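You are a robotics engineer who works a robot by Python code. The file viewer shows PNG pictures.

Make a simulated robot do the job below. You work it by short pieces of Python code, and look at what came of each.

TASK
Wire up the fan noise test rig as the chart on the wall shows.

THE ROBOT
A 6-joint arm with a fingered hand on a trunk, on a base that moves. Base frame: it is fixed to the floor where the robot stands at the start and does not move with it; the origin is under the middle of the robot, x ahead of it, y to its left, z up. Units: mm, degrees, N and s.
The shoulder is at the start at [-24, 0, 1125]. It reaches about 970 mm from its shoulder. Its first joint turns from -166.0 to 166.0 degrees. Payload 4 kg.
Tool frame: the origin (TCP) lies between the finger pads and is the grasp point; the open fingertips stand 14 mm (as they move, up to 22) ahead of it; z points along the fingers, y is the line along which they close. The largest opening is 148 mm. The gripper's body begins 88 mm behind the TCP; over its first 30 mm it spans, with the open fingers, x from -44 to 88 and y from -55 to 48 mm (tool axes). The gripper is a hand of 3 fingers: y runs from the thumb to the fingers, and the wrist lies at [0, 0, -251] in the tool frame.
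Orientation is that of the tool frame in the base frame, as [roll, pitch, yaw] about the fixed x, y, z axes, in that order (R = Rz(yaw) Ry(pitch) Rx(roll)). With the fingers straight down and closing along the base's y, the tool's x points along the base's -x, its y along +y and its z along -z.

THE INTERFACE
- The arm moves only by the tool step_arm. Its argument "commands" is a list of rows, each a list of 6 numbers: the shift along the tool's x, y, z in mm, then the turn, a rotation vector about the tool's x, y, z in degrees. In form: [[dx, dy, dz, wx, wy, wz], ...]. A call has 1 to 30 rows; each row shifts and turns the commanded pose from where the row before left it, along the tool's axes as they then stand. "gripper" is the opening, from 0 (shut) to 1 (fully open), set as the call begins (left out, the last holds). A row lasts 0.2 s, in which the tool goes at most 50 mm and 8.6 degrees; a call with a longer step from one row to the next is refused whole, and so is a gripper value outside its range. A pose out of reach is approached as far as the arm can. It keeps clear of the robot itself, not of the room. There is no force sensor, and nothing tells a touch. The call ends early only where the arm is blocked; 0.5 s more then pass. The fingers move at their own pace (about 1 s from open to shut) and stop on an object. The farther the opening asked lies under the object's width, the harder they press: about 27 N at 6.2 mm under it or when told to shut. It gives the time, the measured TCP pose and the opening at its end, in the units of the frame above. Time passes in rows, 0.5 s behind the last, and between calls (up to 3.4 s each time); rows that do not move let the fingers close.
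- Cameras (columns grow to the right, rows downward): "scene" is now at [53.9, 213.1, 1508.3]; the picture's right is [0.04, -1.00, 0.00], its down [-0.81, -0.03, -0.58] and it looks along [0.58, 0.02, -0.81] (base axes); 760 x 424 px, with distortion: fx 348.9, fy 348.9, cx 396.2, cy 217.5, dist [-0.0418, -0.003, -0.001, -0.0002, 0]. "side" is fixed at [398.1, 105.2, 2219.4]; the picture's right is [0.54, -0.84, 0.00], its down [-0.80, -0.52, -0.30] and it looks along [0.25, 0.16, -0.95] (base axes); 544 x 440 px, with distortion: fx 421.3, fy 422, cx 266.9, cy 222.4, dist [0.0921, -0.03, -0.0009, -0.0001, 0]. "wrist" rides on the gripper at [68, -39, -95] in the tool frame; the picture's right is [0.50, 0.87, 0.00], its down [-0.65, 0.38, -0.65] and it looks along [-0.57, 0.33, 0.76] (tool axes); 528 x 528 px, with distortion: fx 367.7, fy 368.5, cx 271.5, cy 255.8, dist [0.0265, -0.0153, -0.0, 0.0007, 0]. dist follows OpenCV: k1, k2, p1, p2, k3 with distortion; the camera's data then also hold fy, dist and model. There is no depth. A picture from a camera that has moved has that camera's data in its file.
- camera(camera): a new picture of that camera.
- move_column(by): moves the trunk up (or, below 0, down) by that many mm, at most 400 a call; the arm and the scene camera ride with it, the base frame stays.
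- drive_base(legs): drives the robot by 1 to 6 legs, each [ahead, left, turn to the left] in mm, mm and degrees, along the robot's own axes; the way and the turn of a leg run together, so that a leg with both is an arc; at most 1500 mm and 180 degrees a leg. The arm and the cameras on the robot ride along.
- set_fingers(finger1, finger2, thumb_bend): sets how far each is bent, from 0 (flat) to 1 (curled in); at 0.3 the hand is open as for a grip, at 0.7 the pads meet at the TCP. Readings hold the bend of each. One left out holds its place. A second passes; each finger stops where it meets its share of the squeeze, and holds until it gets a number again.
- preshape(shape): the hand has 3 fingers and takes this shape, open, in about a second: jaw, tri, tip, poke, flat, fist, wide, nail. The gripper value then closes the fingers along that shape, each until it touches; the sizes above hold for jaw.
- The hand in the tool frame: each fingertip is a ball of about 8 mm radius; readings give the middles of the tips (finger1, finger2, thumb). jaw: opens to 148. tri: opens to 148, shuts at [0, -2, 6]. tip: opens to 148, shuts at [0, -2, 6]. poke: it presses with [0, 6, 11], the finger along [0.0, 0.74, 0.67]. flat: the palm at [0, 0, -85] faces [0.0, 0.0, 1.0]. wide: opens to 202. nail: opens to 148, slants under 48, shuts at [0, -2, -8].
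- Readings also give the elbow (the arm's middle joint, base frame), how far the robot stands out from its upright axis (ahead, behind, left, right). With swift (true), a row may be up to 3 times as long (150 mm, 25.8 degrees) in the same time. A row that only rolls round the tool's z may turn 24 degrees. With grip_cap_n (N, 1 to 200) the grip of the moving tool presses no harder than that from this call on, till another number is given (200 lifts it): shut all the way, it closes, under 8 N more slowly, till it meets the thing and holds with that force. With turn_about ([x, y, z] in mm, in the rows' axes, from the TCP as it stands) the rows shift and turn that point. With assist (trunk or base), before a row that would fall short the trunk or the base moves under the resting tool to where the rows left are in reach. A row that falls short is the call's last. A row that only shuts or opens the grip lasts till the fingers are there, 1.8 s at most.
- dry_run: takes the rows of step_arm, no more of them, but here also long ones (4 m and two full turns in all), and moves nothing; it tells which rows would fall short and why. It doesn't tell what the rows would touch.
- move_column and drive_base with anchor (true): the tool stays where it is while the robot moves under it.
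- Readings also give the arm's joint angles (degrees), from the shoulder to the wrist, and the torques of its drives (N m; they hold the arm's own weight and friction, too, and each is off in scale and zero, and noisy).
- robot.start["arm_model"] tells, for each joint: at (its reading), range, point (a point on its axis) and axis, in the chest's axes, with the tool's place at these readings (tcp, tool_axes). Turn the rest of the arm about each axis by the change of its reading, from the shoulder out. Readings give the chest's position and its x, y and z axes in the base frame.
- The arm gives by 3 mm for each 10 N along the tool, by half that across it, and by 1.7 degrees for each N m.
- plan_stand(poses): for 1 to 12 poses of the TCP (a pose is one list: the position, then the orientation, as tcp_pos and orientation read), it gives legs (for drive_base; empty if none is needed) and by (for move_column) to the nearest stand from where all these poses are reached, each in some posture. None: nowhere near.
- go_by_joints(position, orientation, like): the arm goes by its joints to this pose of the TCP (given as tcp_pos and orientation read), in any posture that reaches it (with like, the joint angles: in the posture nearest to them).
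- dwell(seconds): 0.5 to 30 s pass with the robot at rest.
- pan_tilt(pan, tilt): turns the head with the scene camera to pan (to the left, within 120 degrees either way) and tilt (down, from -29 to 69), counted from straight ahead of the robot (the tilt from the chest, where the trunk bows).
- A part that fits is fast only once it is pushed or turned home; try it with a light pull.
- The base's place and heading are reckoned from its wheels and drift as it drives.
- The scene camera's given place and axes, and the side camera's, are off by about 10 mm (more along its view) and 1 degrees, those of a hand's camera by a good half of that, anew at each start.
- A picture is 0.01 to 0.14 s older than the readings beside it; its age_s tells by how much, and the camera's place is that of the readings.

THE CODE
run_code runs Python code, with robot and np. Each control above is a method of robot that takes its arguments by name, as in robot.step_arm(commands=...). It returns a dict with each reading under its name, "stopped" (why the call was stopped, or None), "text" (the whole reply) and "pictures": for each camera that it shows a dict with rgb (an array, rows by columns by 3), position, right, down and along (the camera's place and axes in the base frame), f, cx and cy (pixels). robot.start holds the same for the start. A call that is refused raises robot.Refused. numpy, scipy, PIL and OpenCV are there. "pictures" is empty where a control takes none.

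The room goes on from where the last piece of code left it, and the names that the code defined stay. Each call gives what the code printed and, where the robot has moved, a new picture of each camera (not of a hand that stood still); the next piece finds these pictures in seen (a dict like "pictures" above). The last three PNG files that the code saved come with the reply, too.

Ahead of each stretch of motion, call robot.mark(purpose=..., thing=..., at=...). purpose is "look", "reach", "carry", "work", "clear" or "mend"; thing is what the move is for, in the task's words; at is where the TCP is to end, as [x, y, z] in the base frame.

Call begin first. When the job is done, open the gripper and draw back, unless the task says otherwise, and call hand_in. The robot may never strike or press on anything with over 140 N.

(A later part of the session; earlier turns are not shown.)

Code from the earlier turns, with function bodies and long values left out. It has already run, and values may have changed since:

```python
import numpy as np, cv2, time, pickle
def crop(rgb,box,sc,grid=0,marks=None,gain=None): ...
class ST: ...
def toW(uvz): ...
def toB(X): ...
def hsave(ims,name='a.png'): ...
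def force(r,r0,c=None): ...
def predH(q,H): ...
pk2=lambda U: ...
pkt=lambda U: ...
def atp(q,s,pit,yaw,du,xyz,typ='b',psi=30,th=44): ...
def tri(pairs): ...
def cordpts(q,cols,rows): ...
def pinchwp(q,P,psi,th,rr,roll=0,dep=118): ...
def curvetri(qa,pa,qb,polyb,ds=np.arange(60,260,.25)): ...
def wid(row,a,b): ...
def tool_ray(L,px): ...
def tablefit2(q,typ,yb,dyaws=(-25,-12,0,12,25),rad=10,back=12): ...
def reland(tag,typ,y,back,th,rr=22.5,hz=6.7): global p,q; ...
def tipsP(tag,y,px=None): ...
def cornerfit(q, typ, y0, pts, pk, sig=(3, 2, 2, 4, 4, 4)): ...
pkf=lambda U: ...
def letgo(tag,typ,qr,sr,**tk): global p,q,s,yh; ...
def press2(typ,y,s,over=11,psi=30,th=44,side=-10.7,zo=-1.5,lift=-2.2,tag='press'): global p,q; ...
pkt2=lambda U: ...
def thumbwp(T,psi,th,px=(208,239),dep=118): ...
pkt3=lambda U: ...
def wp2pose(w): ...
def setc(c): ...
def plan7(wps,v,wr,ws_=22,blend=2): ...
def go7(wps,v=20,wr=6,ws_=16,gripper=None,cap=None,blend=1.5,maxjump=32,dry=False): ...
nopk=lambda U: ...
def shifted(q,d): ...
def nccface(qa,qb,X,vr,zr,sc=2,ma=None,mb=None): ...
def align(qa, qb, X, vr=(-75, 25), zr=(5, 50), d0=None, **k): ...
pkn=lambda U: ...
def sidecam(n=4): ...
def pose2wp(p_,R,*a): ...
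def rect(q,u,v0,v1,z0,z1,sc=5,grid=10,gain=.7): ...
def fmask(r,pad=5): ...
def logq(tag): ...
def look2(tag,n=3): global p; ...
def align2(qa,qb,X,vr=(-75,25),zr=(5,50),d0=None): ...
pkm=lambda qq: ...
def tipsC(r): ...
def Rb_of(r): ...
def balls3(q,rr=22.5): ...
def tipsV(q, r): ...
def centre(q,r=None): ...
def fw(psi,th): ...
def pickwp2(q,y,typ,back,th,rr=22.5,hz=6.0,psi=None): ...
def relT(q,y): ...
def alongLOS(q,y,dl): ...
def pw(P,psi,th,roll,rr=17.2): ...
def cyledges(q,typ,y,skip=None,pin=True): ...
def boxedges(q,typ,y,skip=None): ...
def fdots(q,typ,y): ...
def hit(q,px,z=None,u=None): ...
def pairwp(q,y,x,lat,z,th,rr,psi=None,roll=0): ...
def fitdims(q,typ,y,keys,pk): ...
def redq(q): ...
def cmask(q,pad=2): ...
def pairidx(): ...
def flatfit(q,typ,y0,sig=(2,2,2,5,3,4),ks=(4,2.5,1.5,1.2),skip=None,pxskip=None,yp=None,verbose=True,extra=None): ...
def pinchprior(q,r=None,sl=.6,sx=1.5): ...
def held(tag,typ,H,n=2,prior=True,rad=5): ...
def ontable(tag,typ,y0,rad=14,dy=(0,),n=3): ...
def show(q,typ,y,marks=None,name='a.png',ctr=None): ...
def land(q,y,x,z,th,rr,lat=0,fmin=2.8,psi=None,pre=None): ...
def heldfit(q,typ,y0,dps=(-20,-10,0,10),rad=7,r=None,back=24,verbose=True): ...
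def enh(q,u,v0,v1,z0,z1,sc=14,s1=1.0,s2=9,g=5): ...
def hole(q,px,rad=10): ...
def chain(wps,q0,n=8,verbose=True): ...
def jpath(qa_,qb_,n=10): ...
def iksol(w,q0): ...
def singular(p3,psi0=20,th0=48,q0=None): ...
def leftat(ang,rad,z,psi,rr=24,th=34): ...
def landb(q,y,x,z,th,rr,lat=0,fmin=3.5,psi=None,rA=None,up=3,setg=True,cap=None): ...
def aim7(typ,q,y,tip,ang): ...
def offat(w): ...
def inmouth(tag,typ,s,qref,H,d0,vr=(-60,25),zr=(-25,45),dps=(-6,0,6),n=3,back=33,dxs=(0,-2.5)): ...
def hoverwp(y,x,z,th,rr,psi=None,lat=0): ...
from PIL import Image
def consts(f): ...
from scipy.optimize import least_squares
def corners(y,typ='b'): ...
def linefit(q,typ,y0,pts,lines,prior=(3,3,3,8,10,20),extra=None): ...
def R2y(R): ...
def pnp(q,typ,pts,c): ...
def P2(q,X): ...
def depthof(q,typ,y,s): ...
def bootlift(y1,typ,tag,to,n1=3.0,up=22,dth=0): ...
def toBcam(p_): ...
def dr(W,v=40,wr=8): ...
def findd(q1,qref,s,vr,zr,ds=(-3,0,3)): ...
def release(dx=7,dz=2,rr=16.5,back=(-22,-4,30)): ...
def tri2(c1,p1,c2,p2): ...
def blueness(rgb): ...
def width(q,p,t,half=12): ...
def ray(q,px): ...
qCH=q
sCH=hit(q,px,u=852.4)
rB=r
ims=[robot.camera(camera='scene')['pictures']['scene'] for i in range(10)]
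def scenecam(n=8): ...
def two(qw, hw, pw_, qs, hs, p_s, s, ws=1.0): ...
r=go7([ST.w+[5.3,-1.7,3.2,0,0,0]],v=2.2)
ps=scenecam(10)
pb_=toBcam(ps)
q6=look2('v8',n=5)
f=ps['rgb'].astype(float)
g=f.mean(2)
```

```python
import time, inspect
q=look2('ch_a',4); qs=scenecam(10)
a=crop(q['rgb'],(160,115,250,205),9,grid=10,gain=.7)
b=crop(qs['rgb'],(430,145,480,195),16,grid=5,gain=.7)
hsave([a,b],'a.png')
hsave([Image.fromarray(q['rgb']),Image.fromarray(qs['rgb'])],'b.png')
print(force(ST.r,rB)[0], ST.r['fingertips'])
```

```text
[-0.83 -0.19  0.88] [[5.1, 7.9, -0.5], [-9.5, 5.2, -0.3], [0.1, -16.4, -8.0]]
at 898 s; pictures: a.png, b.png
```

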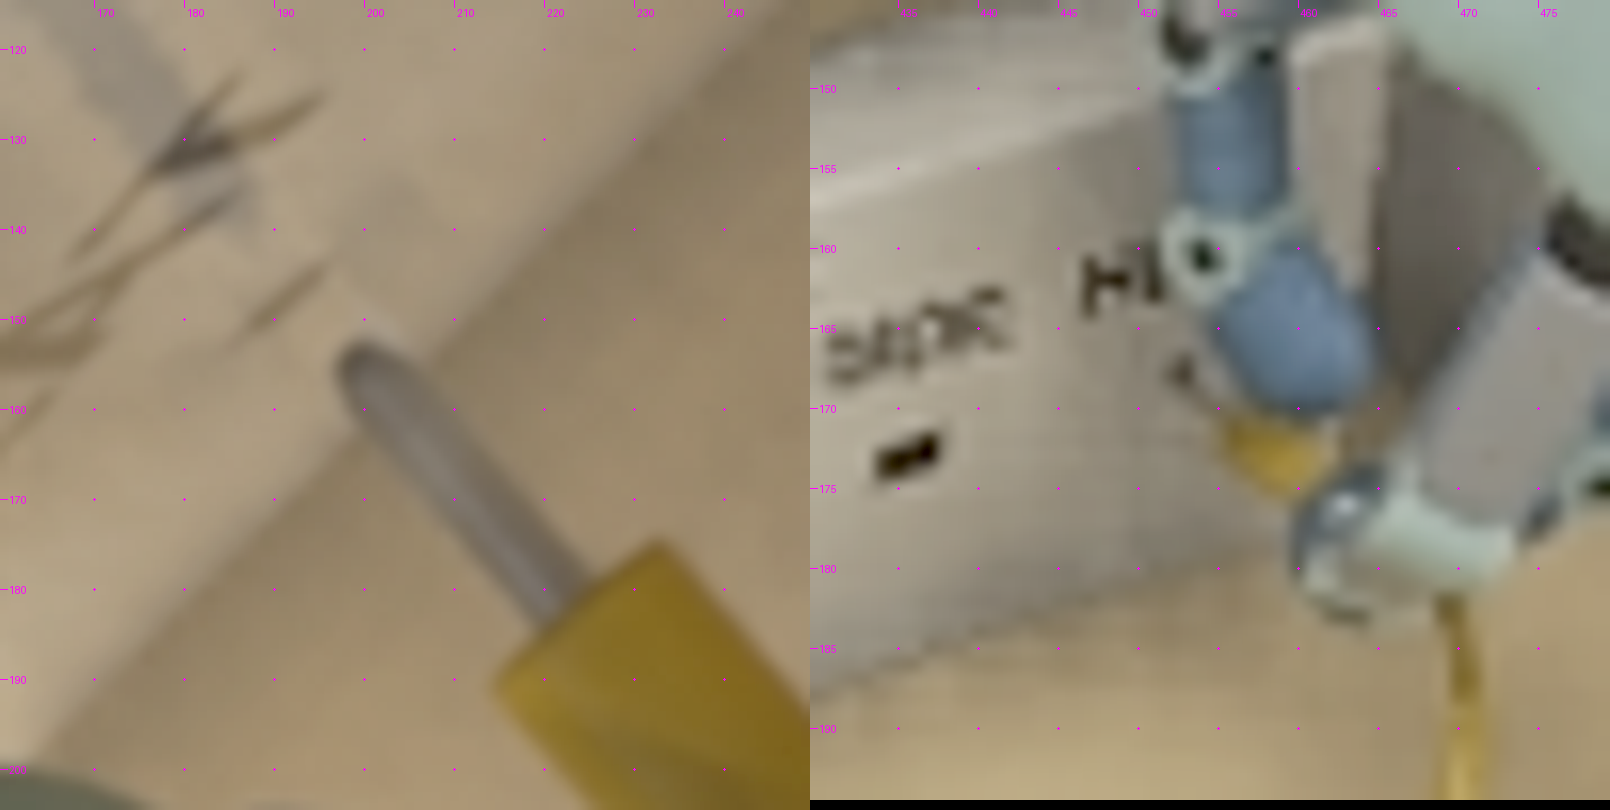

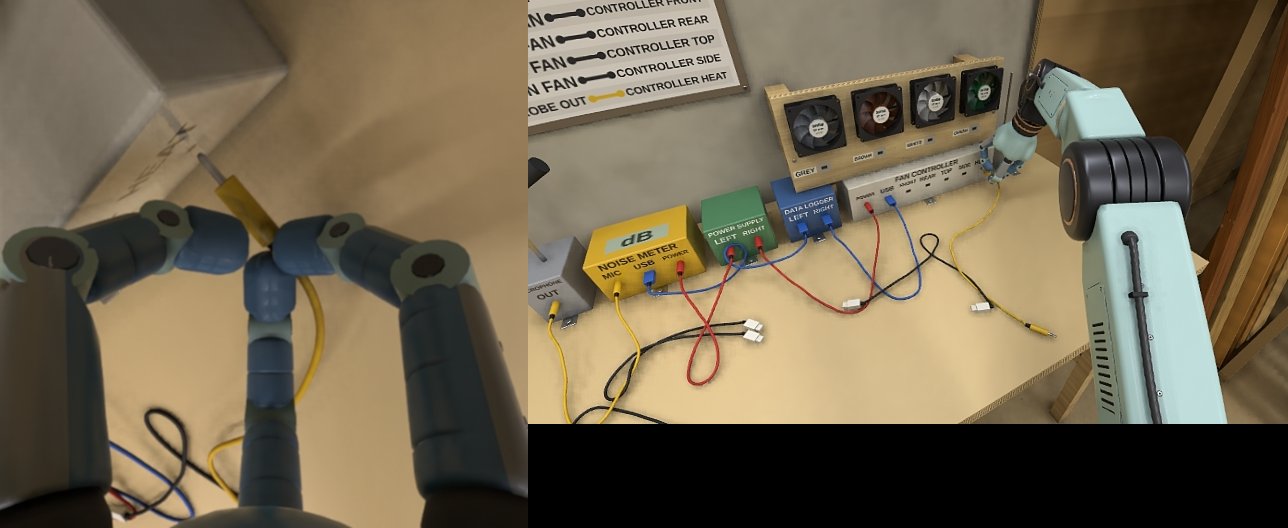

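```python
r=go7([ST.w+[2,0.4,0.4,0,0,0],ST.w+[6,0.4,0.4,0,0,0]],v=2.0,blend=.5)
print(force(r,rB)[0], r['fingertips'])
q=look2('ch_b',4); qs=scenecam(10)
a=crop(q['rgb'],(160,115,250,205),9,grid=10,gain=.7)
b=crop(qs['rgb'],(430,145,480,195),16,grid=5,gain=.7)
hsave([a,b],'a.png')
```

```text
t 899.6 5 rows; at [ 806.55 -519.84  915.39   15.53   22.6     0.  ] -120.00000000000003 err [-3.18 -0.53 -1.3   0.09  0.    0.2 ] q [33.9, 41.6, 0.0, 44.9, -154.2, -69.6, -55.7]
[ 0.58 -0.07  0.71] [[5.1, 7.9, -0.5], [-8.9, 5.6, 0.1], [0.1, -16.4, -8.0]]
at 900 s; pictures: scene, wrist, side, a.png
```

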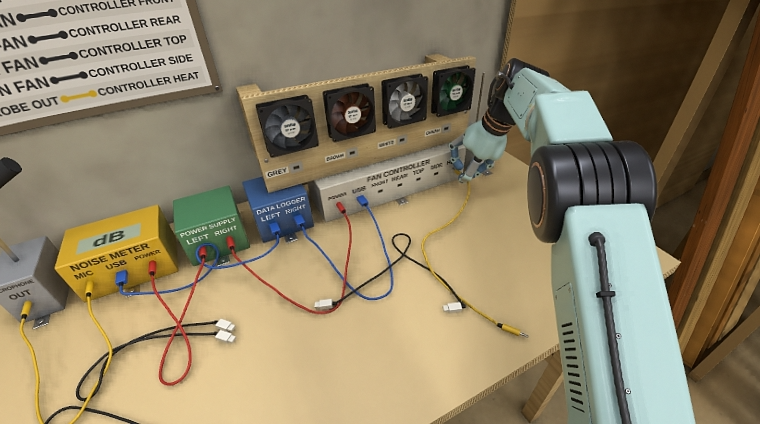

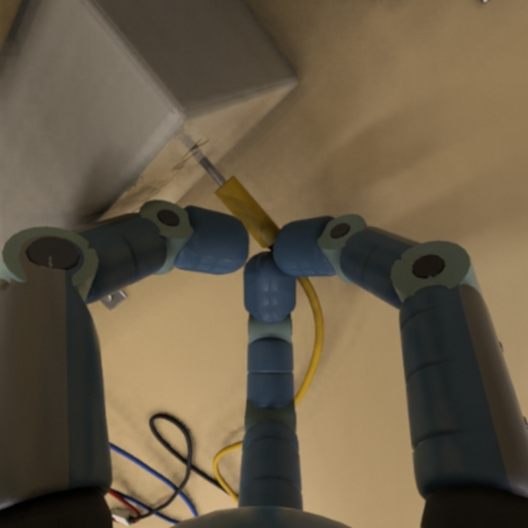

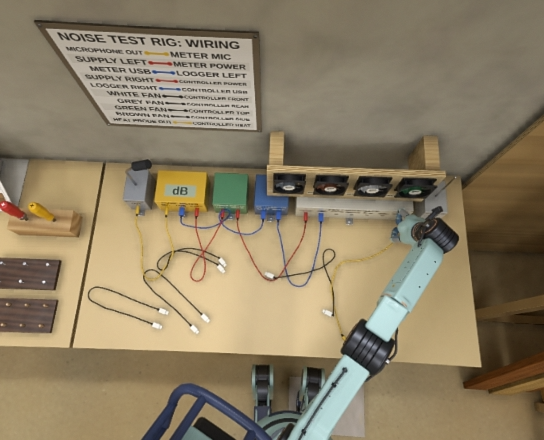

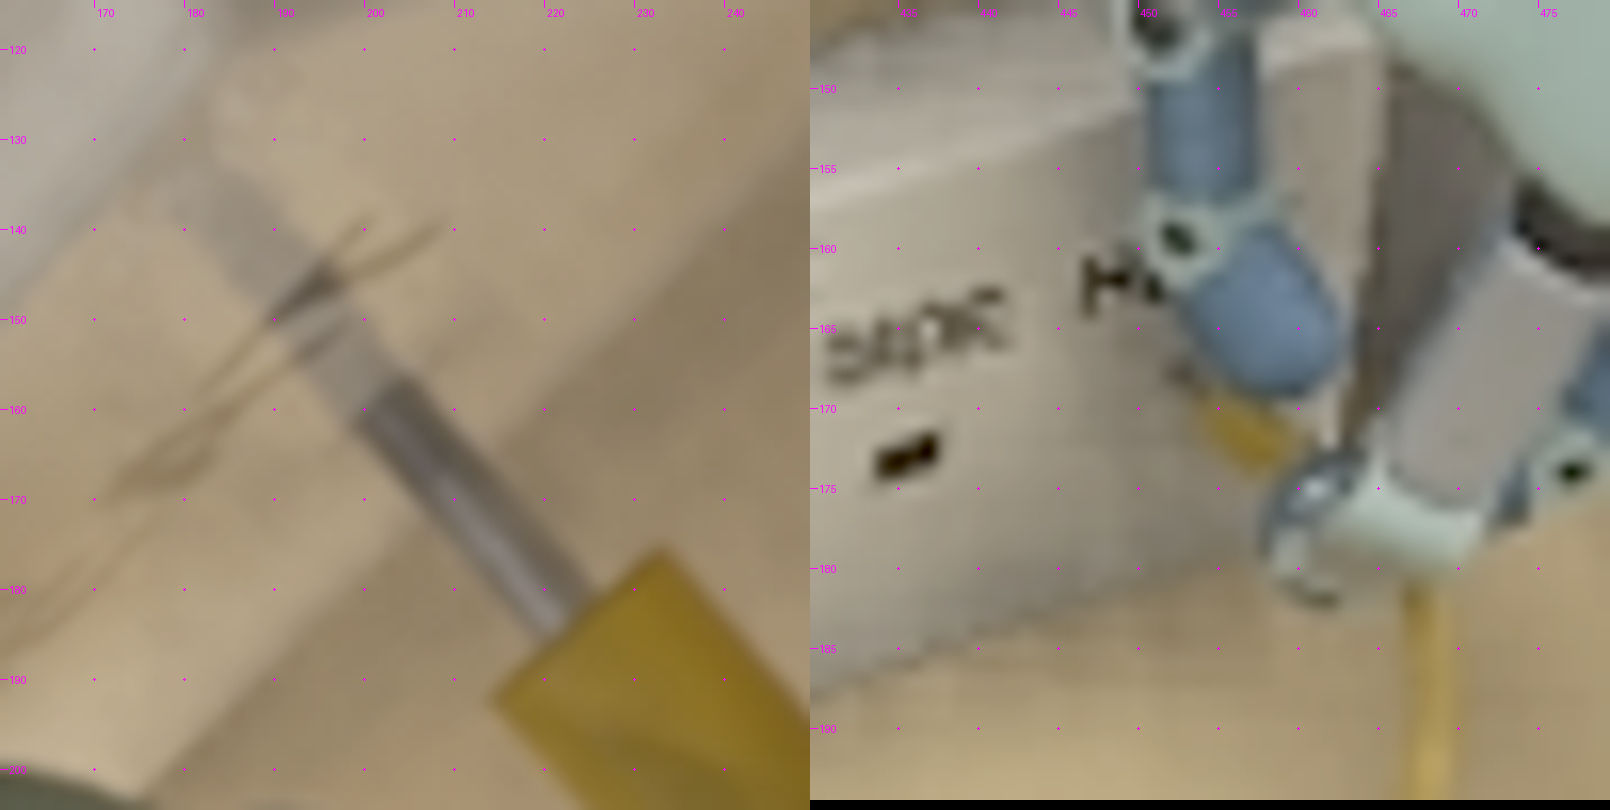

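```python
P0=ST.w[:3]-17.2/2*fw(ST.w[3],ST.w[4]); print(P0)
W=[pw(P0+[1.5,0,0.2],14.5,25,0),pw(P0+[3,0,0.6],11,33,0),pw(P0+[5,0,1.2],7,42,0)]
go7(W,v=2,wr=2.5,dry=True); dr(W,2,2.5)
```

```text
[ 798.9  -521.96  912.08]
dry 10 0.0 3.6 [[34, 41, 46, -153, -68, -56], [34, 40, 49, -151, -65, -57], [35, 38, 53, -149, -62, -59], [35, 37, 56, -146, -59, -60], [36, 36, 59, -143, -56, -62], [36, 34, 62, -140, -54, -64], [36, 33, 65, -137, -51, -66], [36, 33, 68, -134, -49, -69], [37, 32, 70, -130, -47, -72], [37, 31, 71, -128, -45, -73]] [  37.   31.    0.   71. -128.  -45.  -73.]
10 [0.  3.6] q1 min 34.0 every row is in reach
at 900 s; pictures: scene, wrist, side
```

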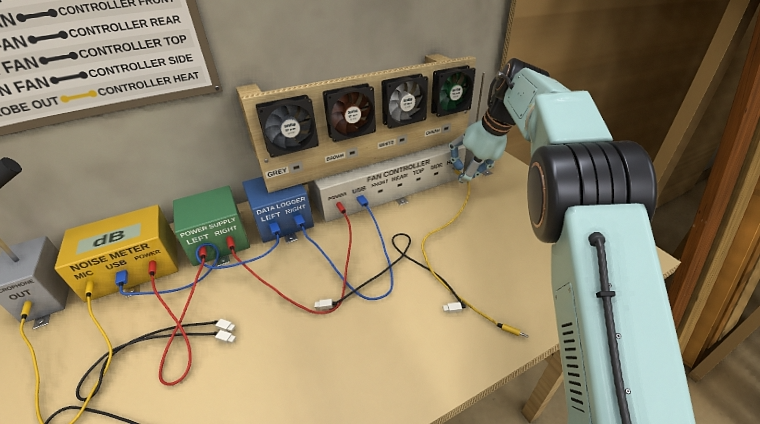

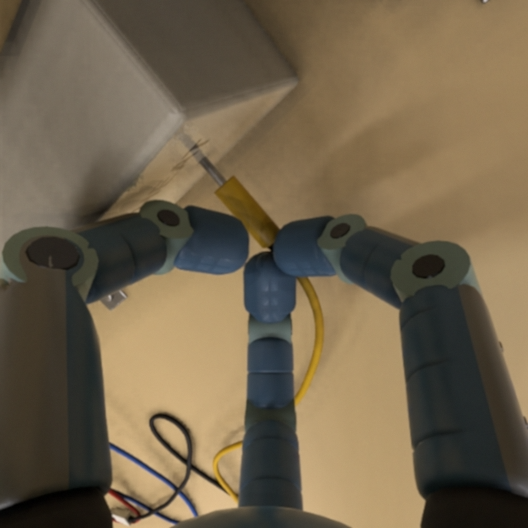

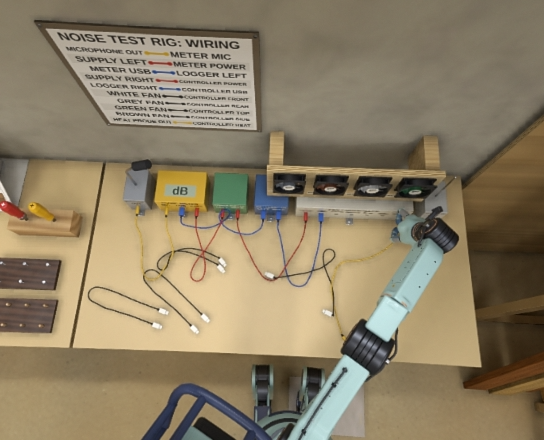

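```python
def toolpt(w,T): 
    p_,R_=wp2pose(np.array(w,float)); return toB(p_+R_@np.array(T,float))
def wpat(P,T,psi,th,roll=0):
    w=np.r_[P,psi,th,roll].astype(float); w[:3]+=np.array(P)-toolpt(w,T); return w
T=np.array(ST.r['fingertips'])[:2].mean(0); P0=toolpt(ST.w,T); print(T,P0)
W=[wpat(P0+[1.5,0,0.2],T,14.5,25),wpat(P0+[3,0,0.5],T,12,31),wpat(P0+[4.5,0,0.9],T,9,37)]
r=go7(W,v=2,wr=2.0,blend=.8)
print(force(r,rB)[0], r['fingertips'])
q=look2('ch_c',4); qs=scenecam(10)
a=crop(q['rgb'],(140,95,290,245),6,grid=10,gain=.7)
b=crop(qs['rgb'],(430,145,480,195),16,grid=5,gain=.7)
hsave([a,b],'a.png')
```

```text
[-1.9   6.75 -0.2 ] [ 802.92 -518.87  905.59]
t 901.9 9 rows; at [ 808.41 -520.64  916.78    9.     37.      0.  ] -120.00000000000003 err [-2.85 -0.93  0.41  0.12 -0.1  -0.2 ] q [36.4, 32.8, 0.0, 66.7, -136.1, -50.1, -67.4]
[ 4.08 -0.22 -0.17] [[5.4, 9.6, -1.0], [-9.2, 6.6, 0.4], [0.1, -16.4, -8.0]]
at 902 s; pictures: scene, wrist, side, a.png
```

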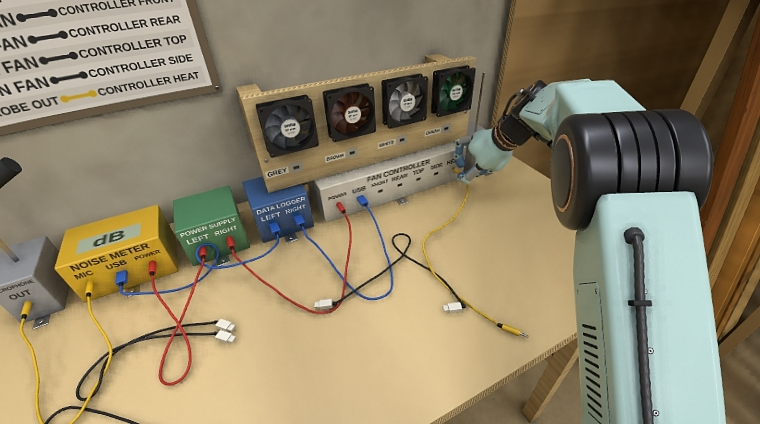

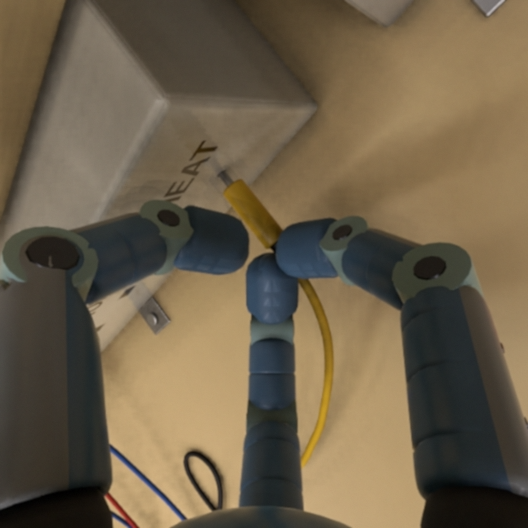

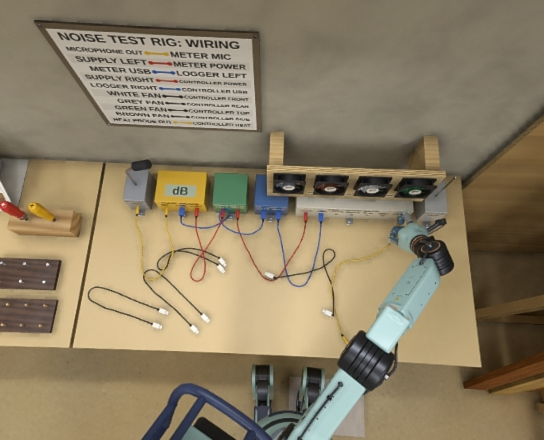

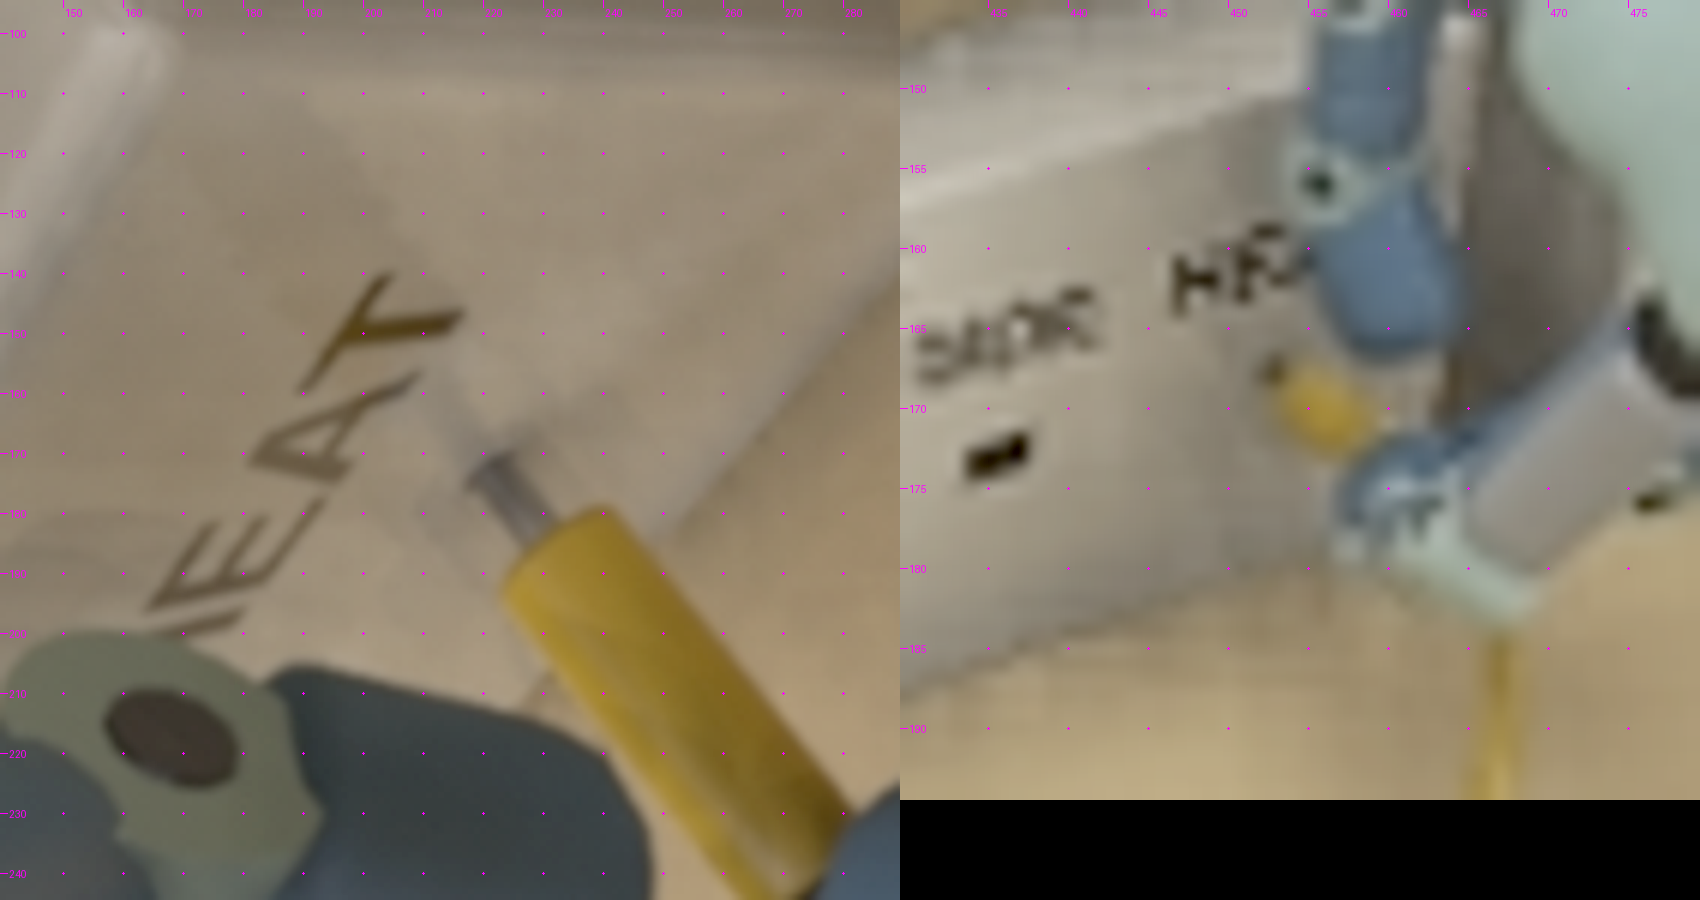

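```python
W=[wpat(P0+[7,0,1.4],T,7.5,40),wpat(P0+[10,0,2.2],T,6,42)]
r=go7(W,v=2.5,wr=2.0,blend=.8)
print(force(r,rB)[0], r['fingertips'])
q=look2('ch_d',4); qs=scenecam(10)
a=crop(q['rgb'],(140,115,290,265),6,grid=10,gain=.7)
b=crop(qs['rgb'],(430,145,480,195),16,grid=5,gain=.7)
hsave([a,b],'a.png')
```

```text
t 903.0 4 rows; at [ 812.92 -520.78  918.11    6.     42.      0.  ] -120.00000000000003 err [-3.69 -0.95  0.45 -0.08 -0.1   0.3 ] q [36.7, 30.9, 0.0, 72.1, -128.1, -44.7, -72.4]
[ 9.91 -0.48 -0.87] [[4.5, 10.7, -1.1], [-10.2, 7.6, 0.9], [0.1, -16.4, -8.0]]
at 903 s; pictures: scene, wrist, side, a.png
```

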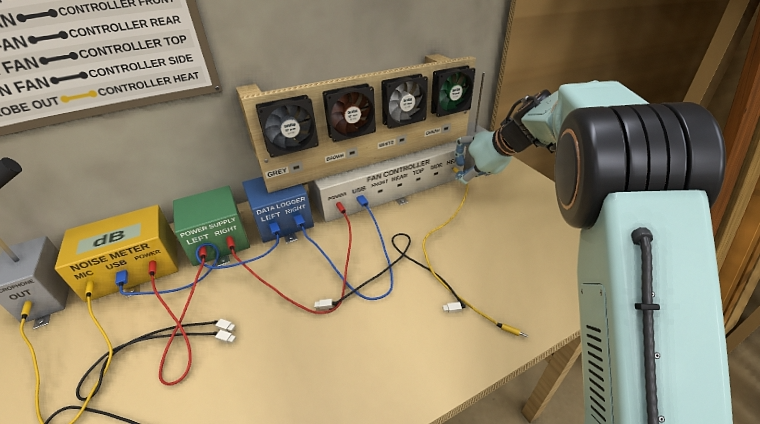

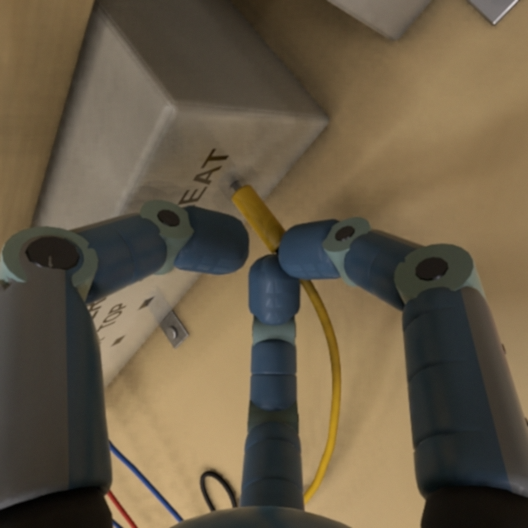

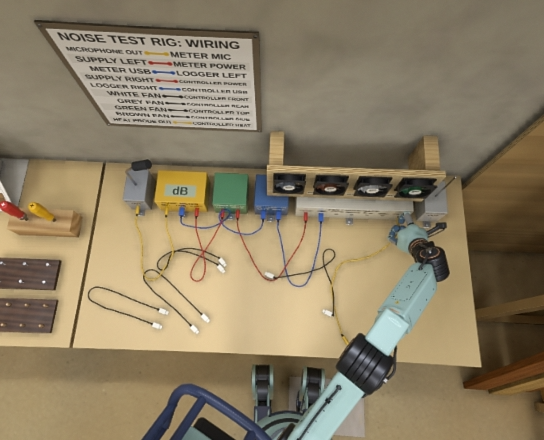

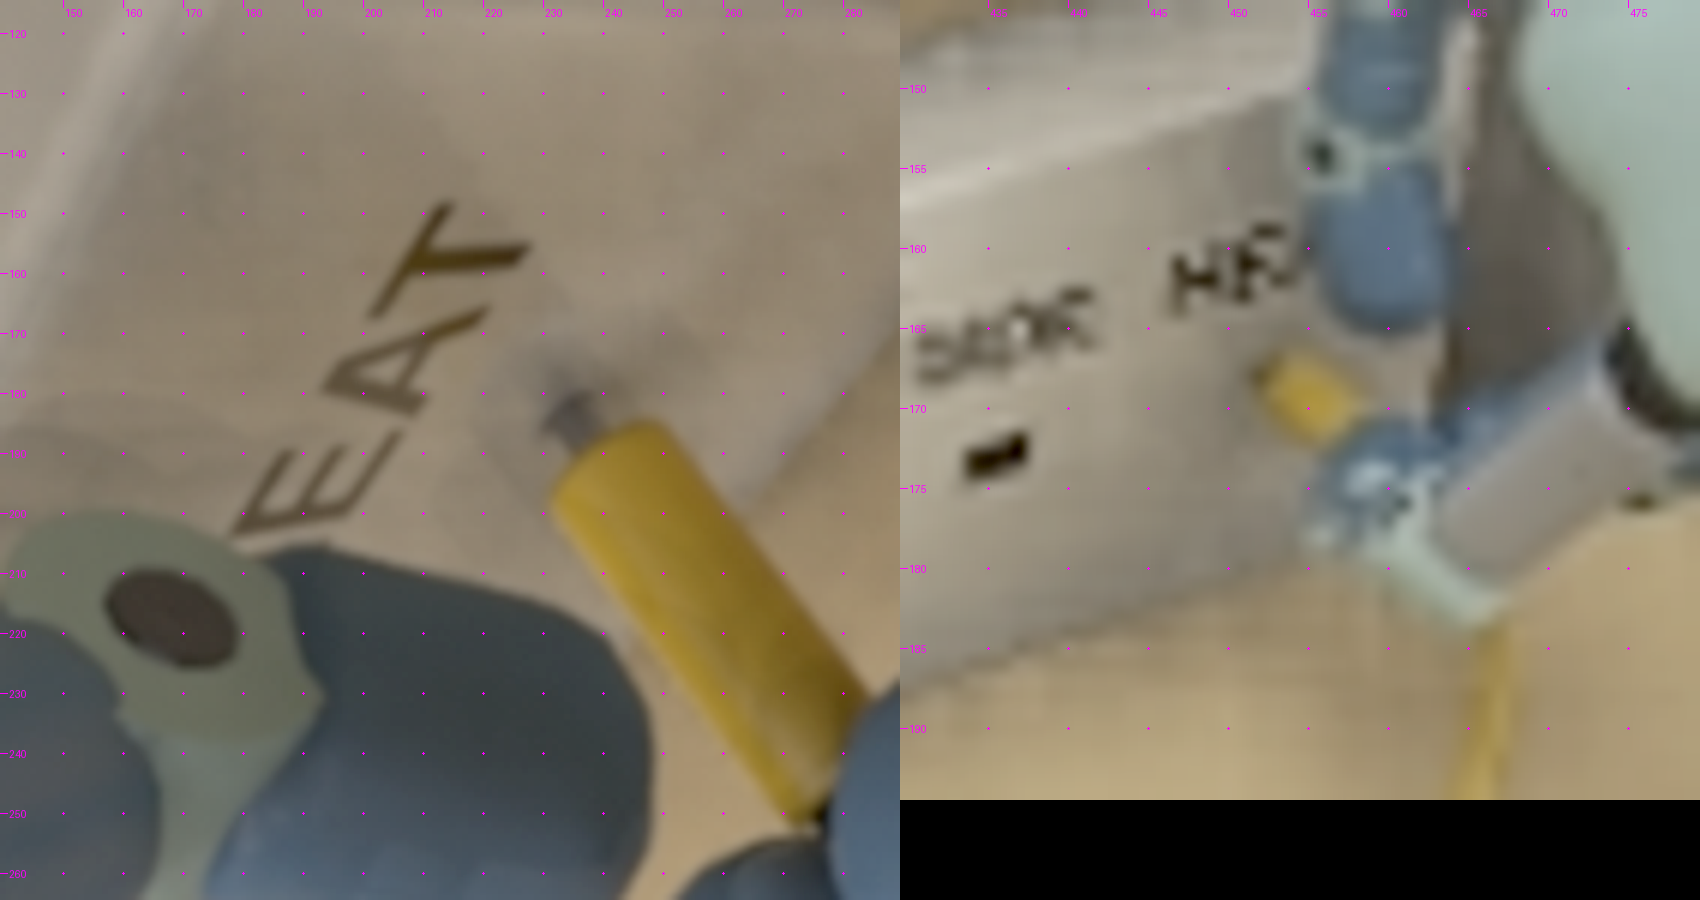

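```python
W=[wpat(P0+[14,0,3.2],T,3.5,43)]
r=go7(W,v=2.5,wr=2.0,blend=.8)
print(force(r,rB)[0], r['fingertips'])
q=look2('ch_e',4); qs=scenecam(10)
a=crop(q['rgb'],(160,125,310,275),6,grid=10,gain=.7)
b=crop(qs['rgb'],(430,145,480,195),16,grid=5,gain=.7)
hsave([a,b],'a.png')
```

```text
t 904.1 3 rows; at [ 816.66 -520.79  919.1     3.5    43.      0.  ] -120.00000000000003 err [-5.9  -1.46  0.16 -0.08 -0.1   0.3 ] q [36.2, 30.3, 0.0, 73.6, -126.9, -42.0, -71.5]
[11.76 -1.59 -0.83] [[4.5, 11.1, 0.2], [-9.8, 10.3, 0.7], [0.1, -16.4, -8.0]]
at 904 s; pictures: scene, wrist, side, a.png
```

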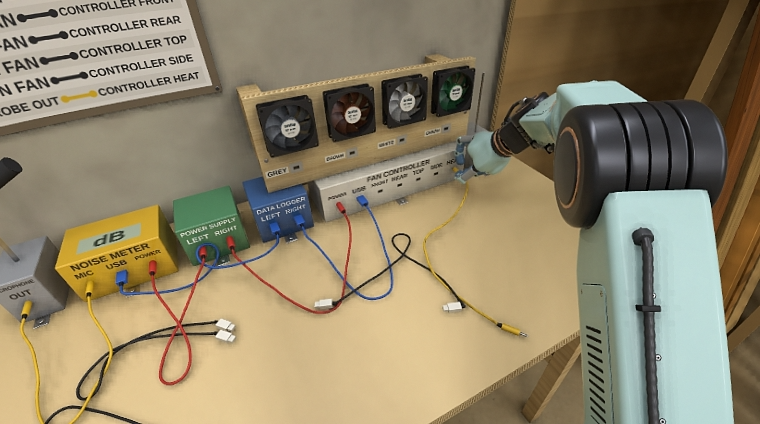

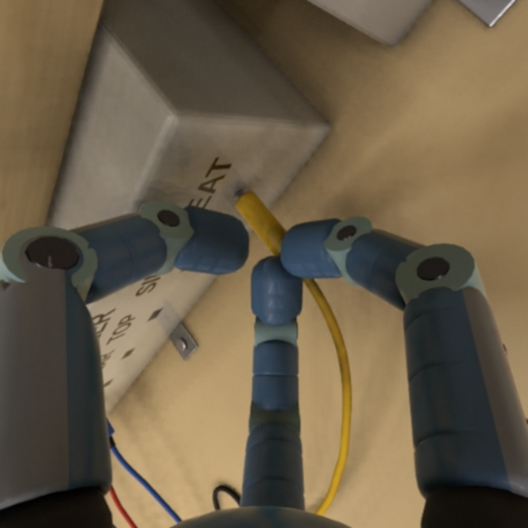

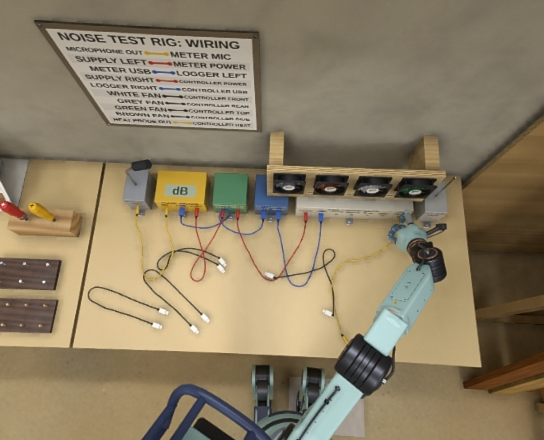

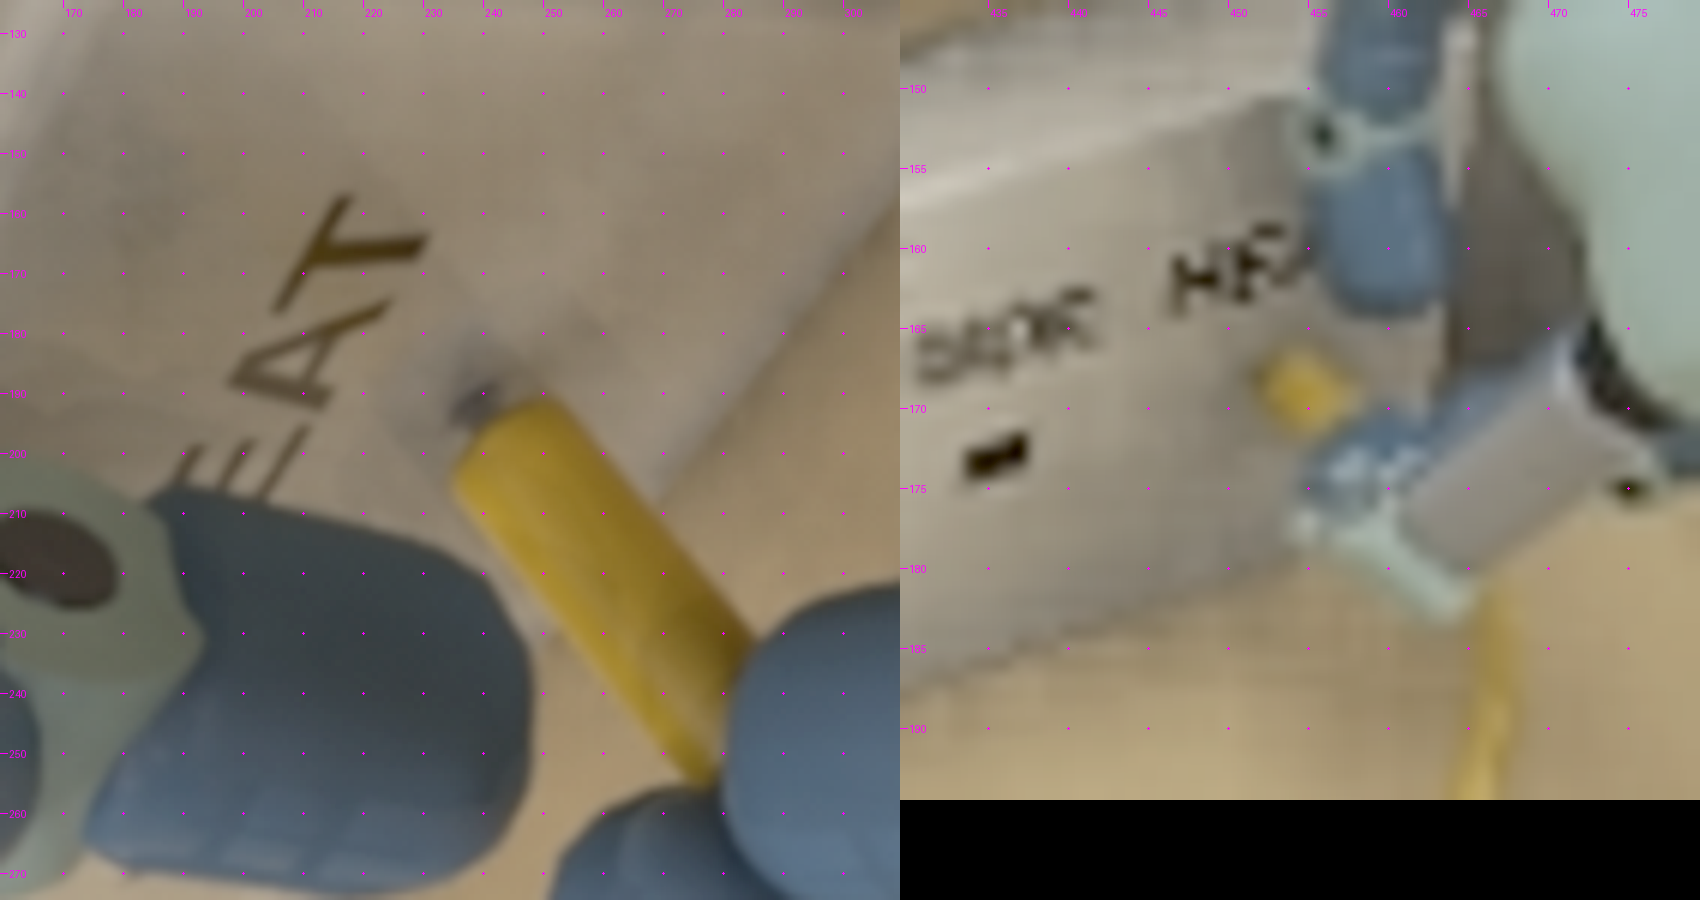

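```python
W=[wpat(P0+[18,0.9,4.6],T,2.5,43)]
r=go7(W,v=2.5,wr=2.0,blend=.8)
print(force(r,rB)[0], r['fingertips'])
q=look2('ch_f',4); qs=scenecam(10)
a=crop(q['rgb'],(160,125,310,275),6,grid=10,gain=.7)
b=crop(qs['rgb'],(430,145,480,195),16,grid=5,gain=.7)
hsave([a,b],'a.png')
```

```text
t 905.0 3 rows; at [ 820.62 -519.89  920.5     2.5    43.      0.  ] -120.00000000000003 err [-5.01 -0.39  0.57  0.12 -0.2   0.2 ] q [35.7, 30.3, 0.0, 73.2, -127.9, -41.3, -69.8]
[12.48  0.06 -1.47] [[4.5, 15.7, 0.0], [-12.3, 12.0, 2.0], [0.1, -16.4, -8.0]]
at 905 s; pictures: scene, wrist, side, a.png
```

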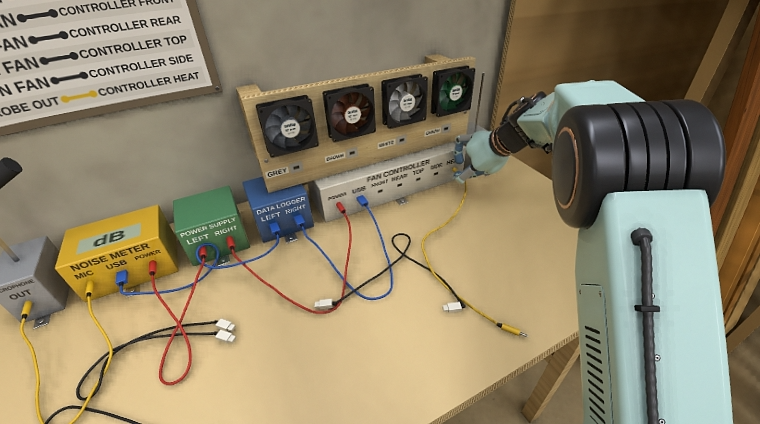

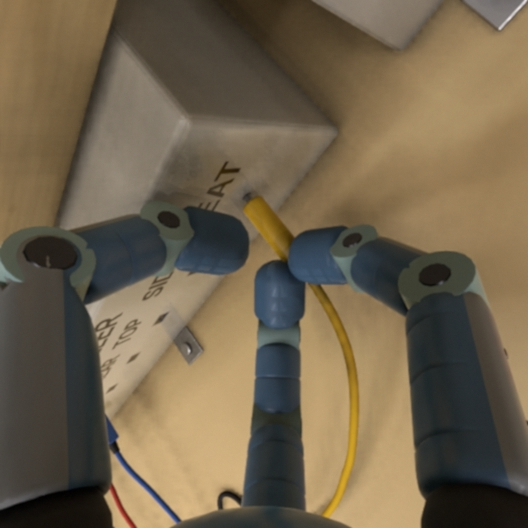

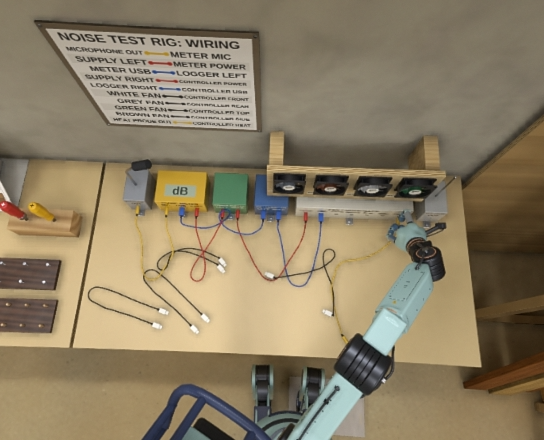

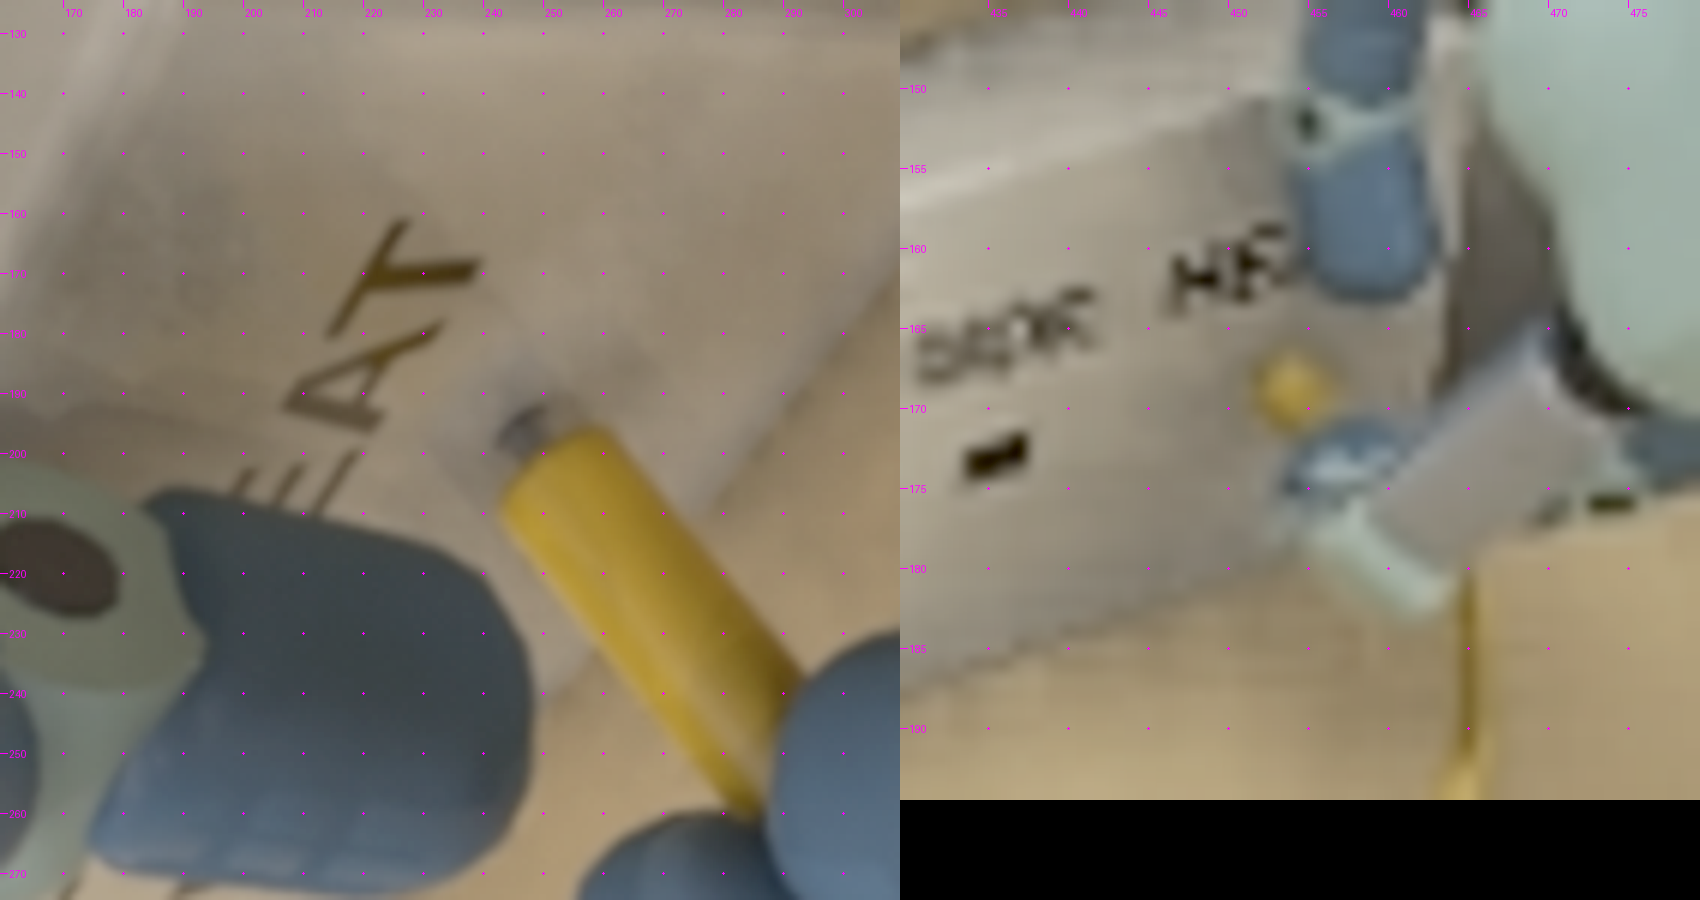

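```python
qe=q
try:
    dd=findd(qe,qCH,sCH,(-40,25),(-25,45))
    qq=shifted(qe,dd); print(dd, tipsV(qq,ST.r)-sCH, P2(qq,sCH))
except Exception as e: print(e)
print(tipsV(qe,ST.r)-sCH, P2(qe,sCH), ST.r['text'][:900])
```

```text
best (0.87, array([ 0.01,  1.49, -2.58]))
[ 0.01  1.49 -2.58] [[-37.84  -7.31   3.84]
 [-34.54   9.66   4.95]
 [-19.94  -2.18  31.54]] [246.38 195.68]
[[-37.85  -8.8    6.42]
 [-34.55   8.16   7.53]
 [-19.95  -3.68  34.12]] [248.52 197.52] time: 905.0
tcp_pos: [971.5, -26.6, 915.2]
orientation: [-137.2, 0.2, -56.6]
width: 18.2
shape: fingers
bend: [0.7, 0.67, 0.58]
fingertips: [[4.5, 15.7, 0.0], [-12.3, 12.0, 2.0], [0.1, -16.4, -8.0]]
joint angles: [35.7, 30.3, 0.0, 73.2, -127.9, -41.3, -69.8]
joint torques: [-0.65, -22.05, 0.76, -10.41, 1.78, 0.85, -0.03]
elbow: [501.5, -75.4, 1202.8]
joints allow a turn about the tool's z of: [240.0, -100.0]
trunk travel left (down, up): [-96.0, 221.0]
robot x, y, heading: [261.2, -61.4, 29.3]
stands out: [671.0, 318.0, 362.0, 416.0]
chest position: [200.6, -95.1, 950.6]
chest axes: [[0.8514, 0.4776, -0.2168], [-0.4893, 0.8721, 0.0], [0.1891, 0.1061, 0.9762]]
head pan, tilt: [-28.0, 39.9]
at 905 s; pictures: none, as the robot has not moved
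```

```python
W=[wpat(P0+[13,0.3,1.6],T,2.5,43),wpat(P0+[8.5,0,-1.0],T,2.5,43)]
r=go7(W,v=3,wr=2.0,blend=.8)
print(force(r,rB)[0], r['fingertips'])
q=look2('ch_g',3)
dd=findd(q,qCH,sCH,(-40,25),(-25,45)); qq=shifted(q,dd); print(tipsV(qq,ST.r)-sCH, P2(qq,sCH))
a=crop(q['rgb'],(160,125,330,295),5,grid=10,gain=.7); hsave([a],'a.png')
```

```text
t 906.3 5 rows; at [ 811.12 -520.79  914.9     2.5    43.      0.  ] -120.00000000000003 err [-0.25 -1.93  0.34  0.12  0.1   0.2 ] q [36.1, 29.9, 0.0, 75.0, -126.0, -40.6, -72.2]
[ 1.57 -0.3  -4.9 ] [[2.9, 12.0, -1.1], [-11.8, 6.8, 1.3], [0.1, -16.4, -8.0]]
best (0.882, array([ 0.05,  1.59, -1.87]))
[[-40.2   -6.82   2.34]
 [-35.44   8.11   4.2 ]
 [-24.32  -3.37  26.8 ]] [232.22 191.95]
at 906 s; pictures: scene, wrist, side, a.png
```

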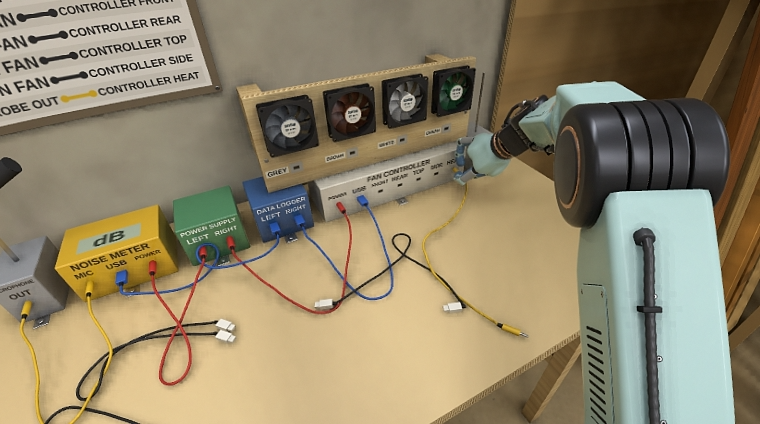

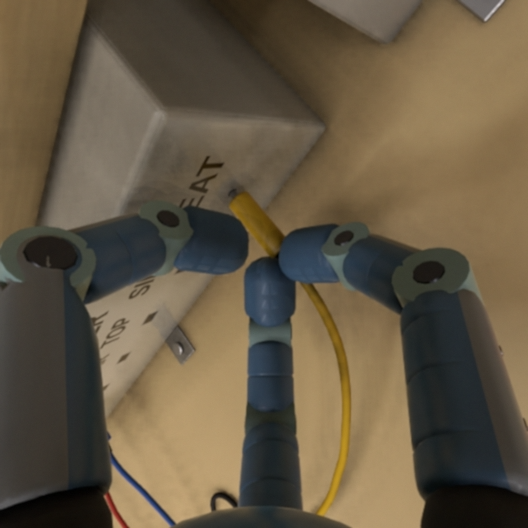

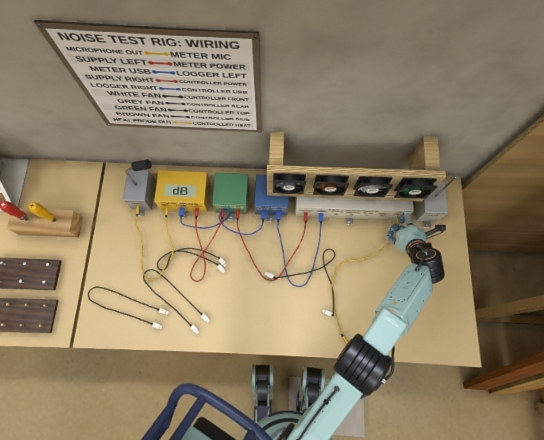

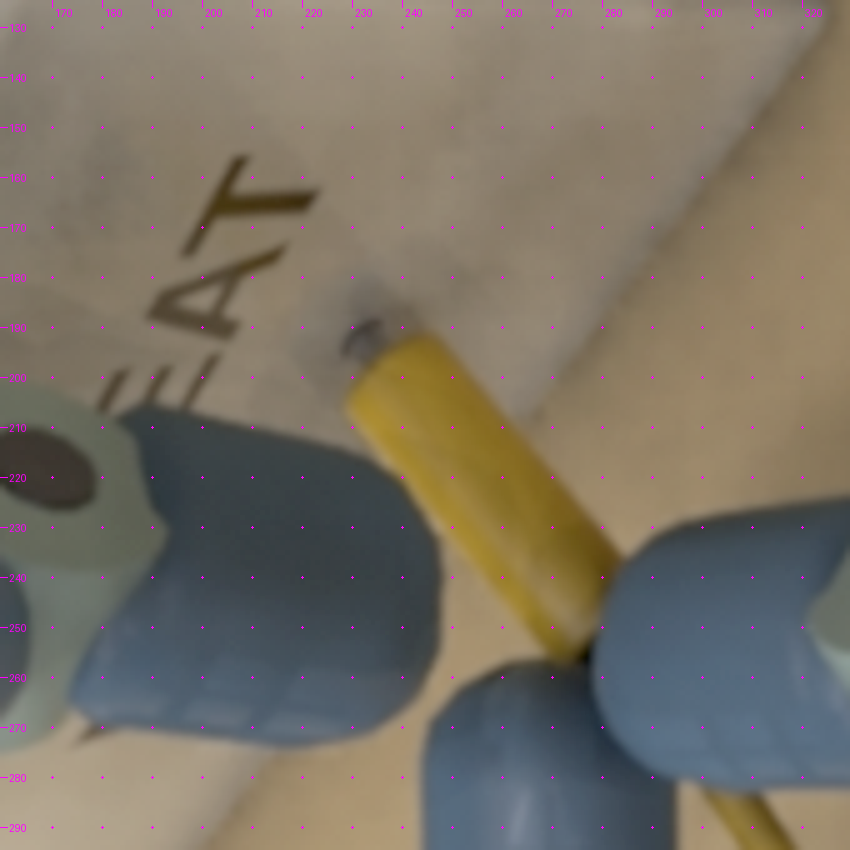

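```python
rB2=ST.r
W=[wpat(P0+[12,0,0.2],T,2.5,43),wpat(P0+[17,0,1.8],T,2.5,43)]
r=go7(W,v=3,wr=2.0,blend=.8,cap=24)
print(force(r,rB2)[0], r['fingertips'])
q=look2('ch_h',3)
dd=findd(q,qCH,sCH,(-40,25),(-25,45)); qq=shifted(q,dd); print(tipsV(qq,ST.r)-sCH, P2(qq,sCH))
a=crop(q['rgb'],(160,125,330,295),5,grid=10,gain=.7); hsave([a],'a.png')
```

```text
t 907.4 4 rows; at [ 819.62 -520.79  917.7     2.5    43.      0.  ] -120.00000000000003 err [-6.28 -0.6   1.08  0.32 -0.3   0.2 ] q [35.9, 30.4, 0.0, 73.4, -127.6, -41.4, -70.5]
[11.5  -0.06  1.18] [[2.4, 14.3, -0.2], [-13.4, 9.5, 1.8], [0.1, -16.4, -8.0]]
best (0.875, array([ 0.92,  0.29, -1.3 ]))
[[-38.53  -6.29   2.16]
 [-34.43   9.73   4.  ]
 [-21.39  -3.23  28.72]] [239.17 195.2 ]
at 907 s; pictures: scene, wrist, side, a.png
```

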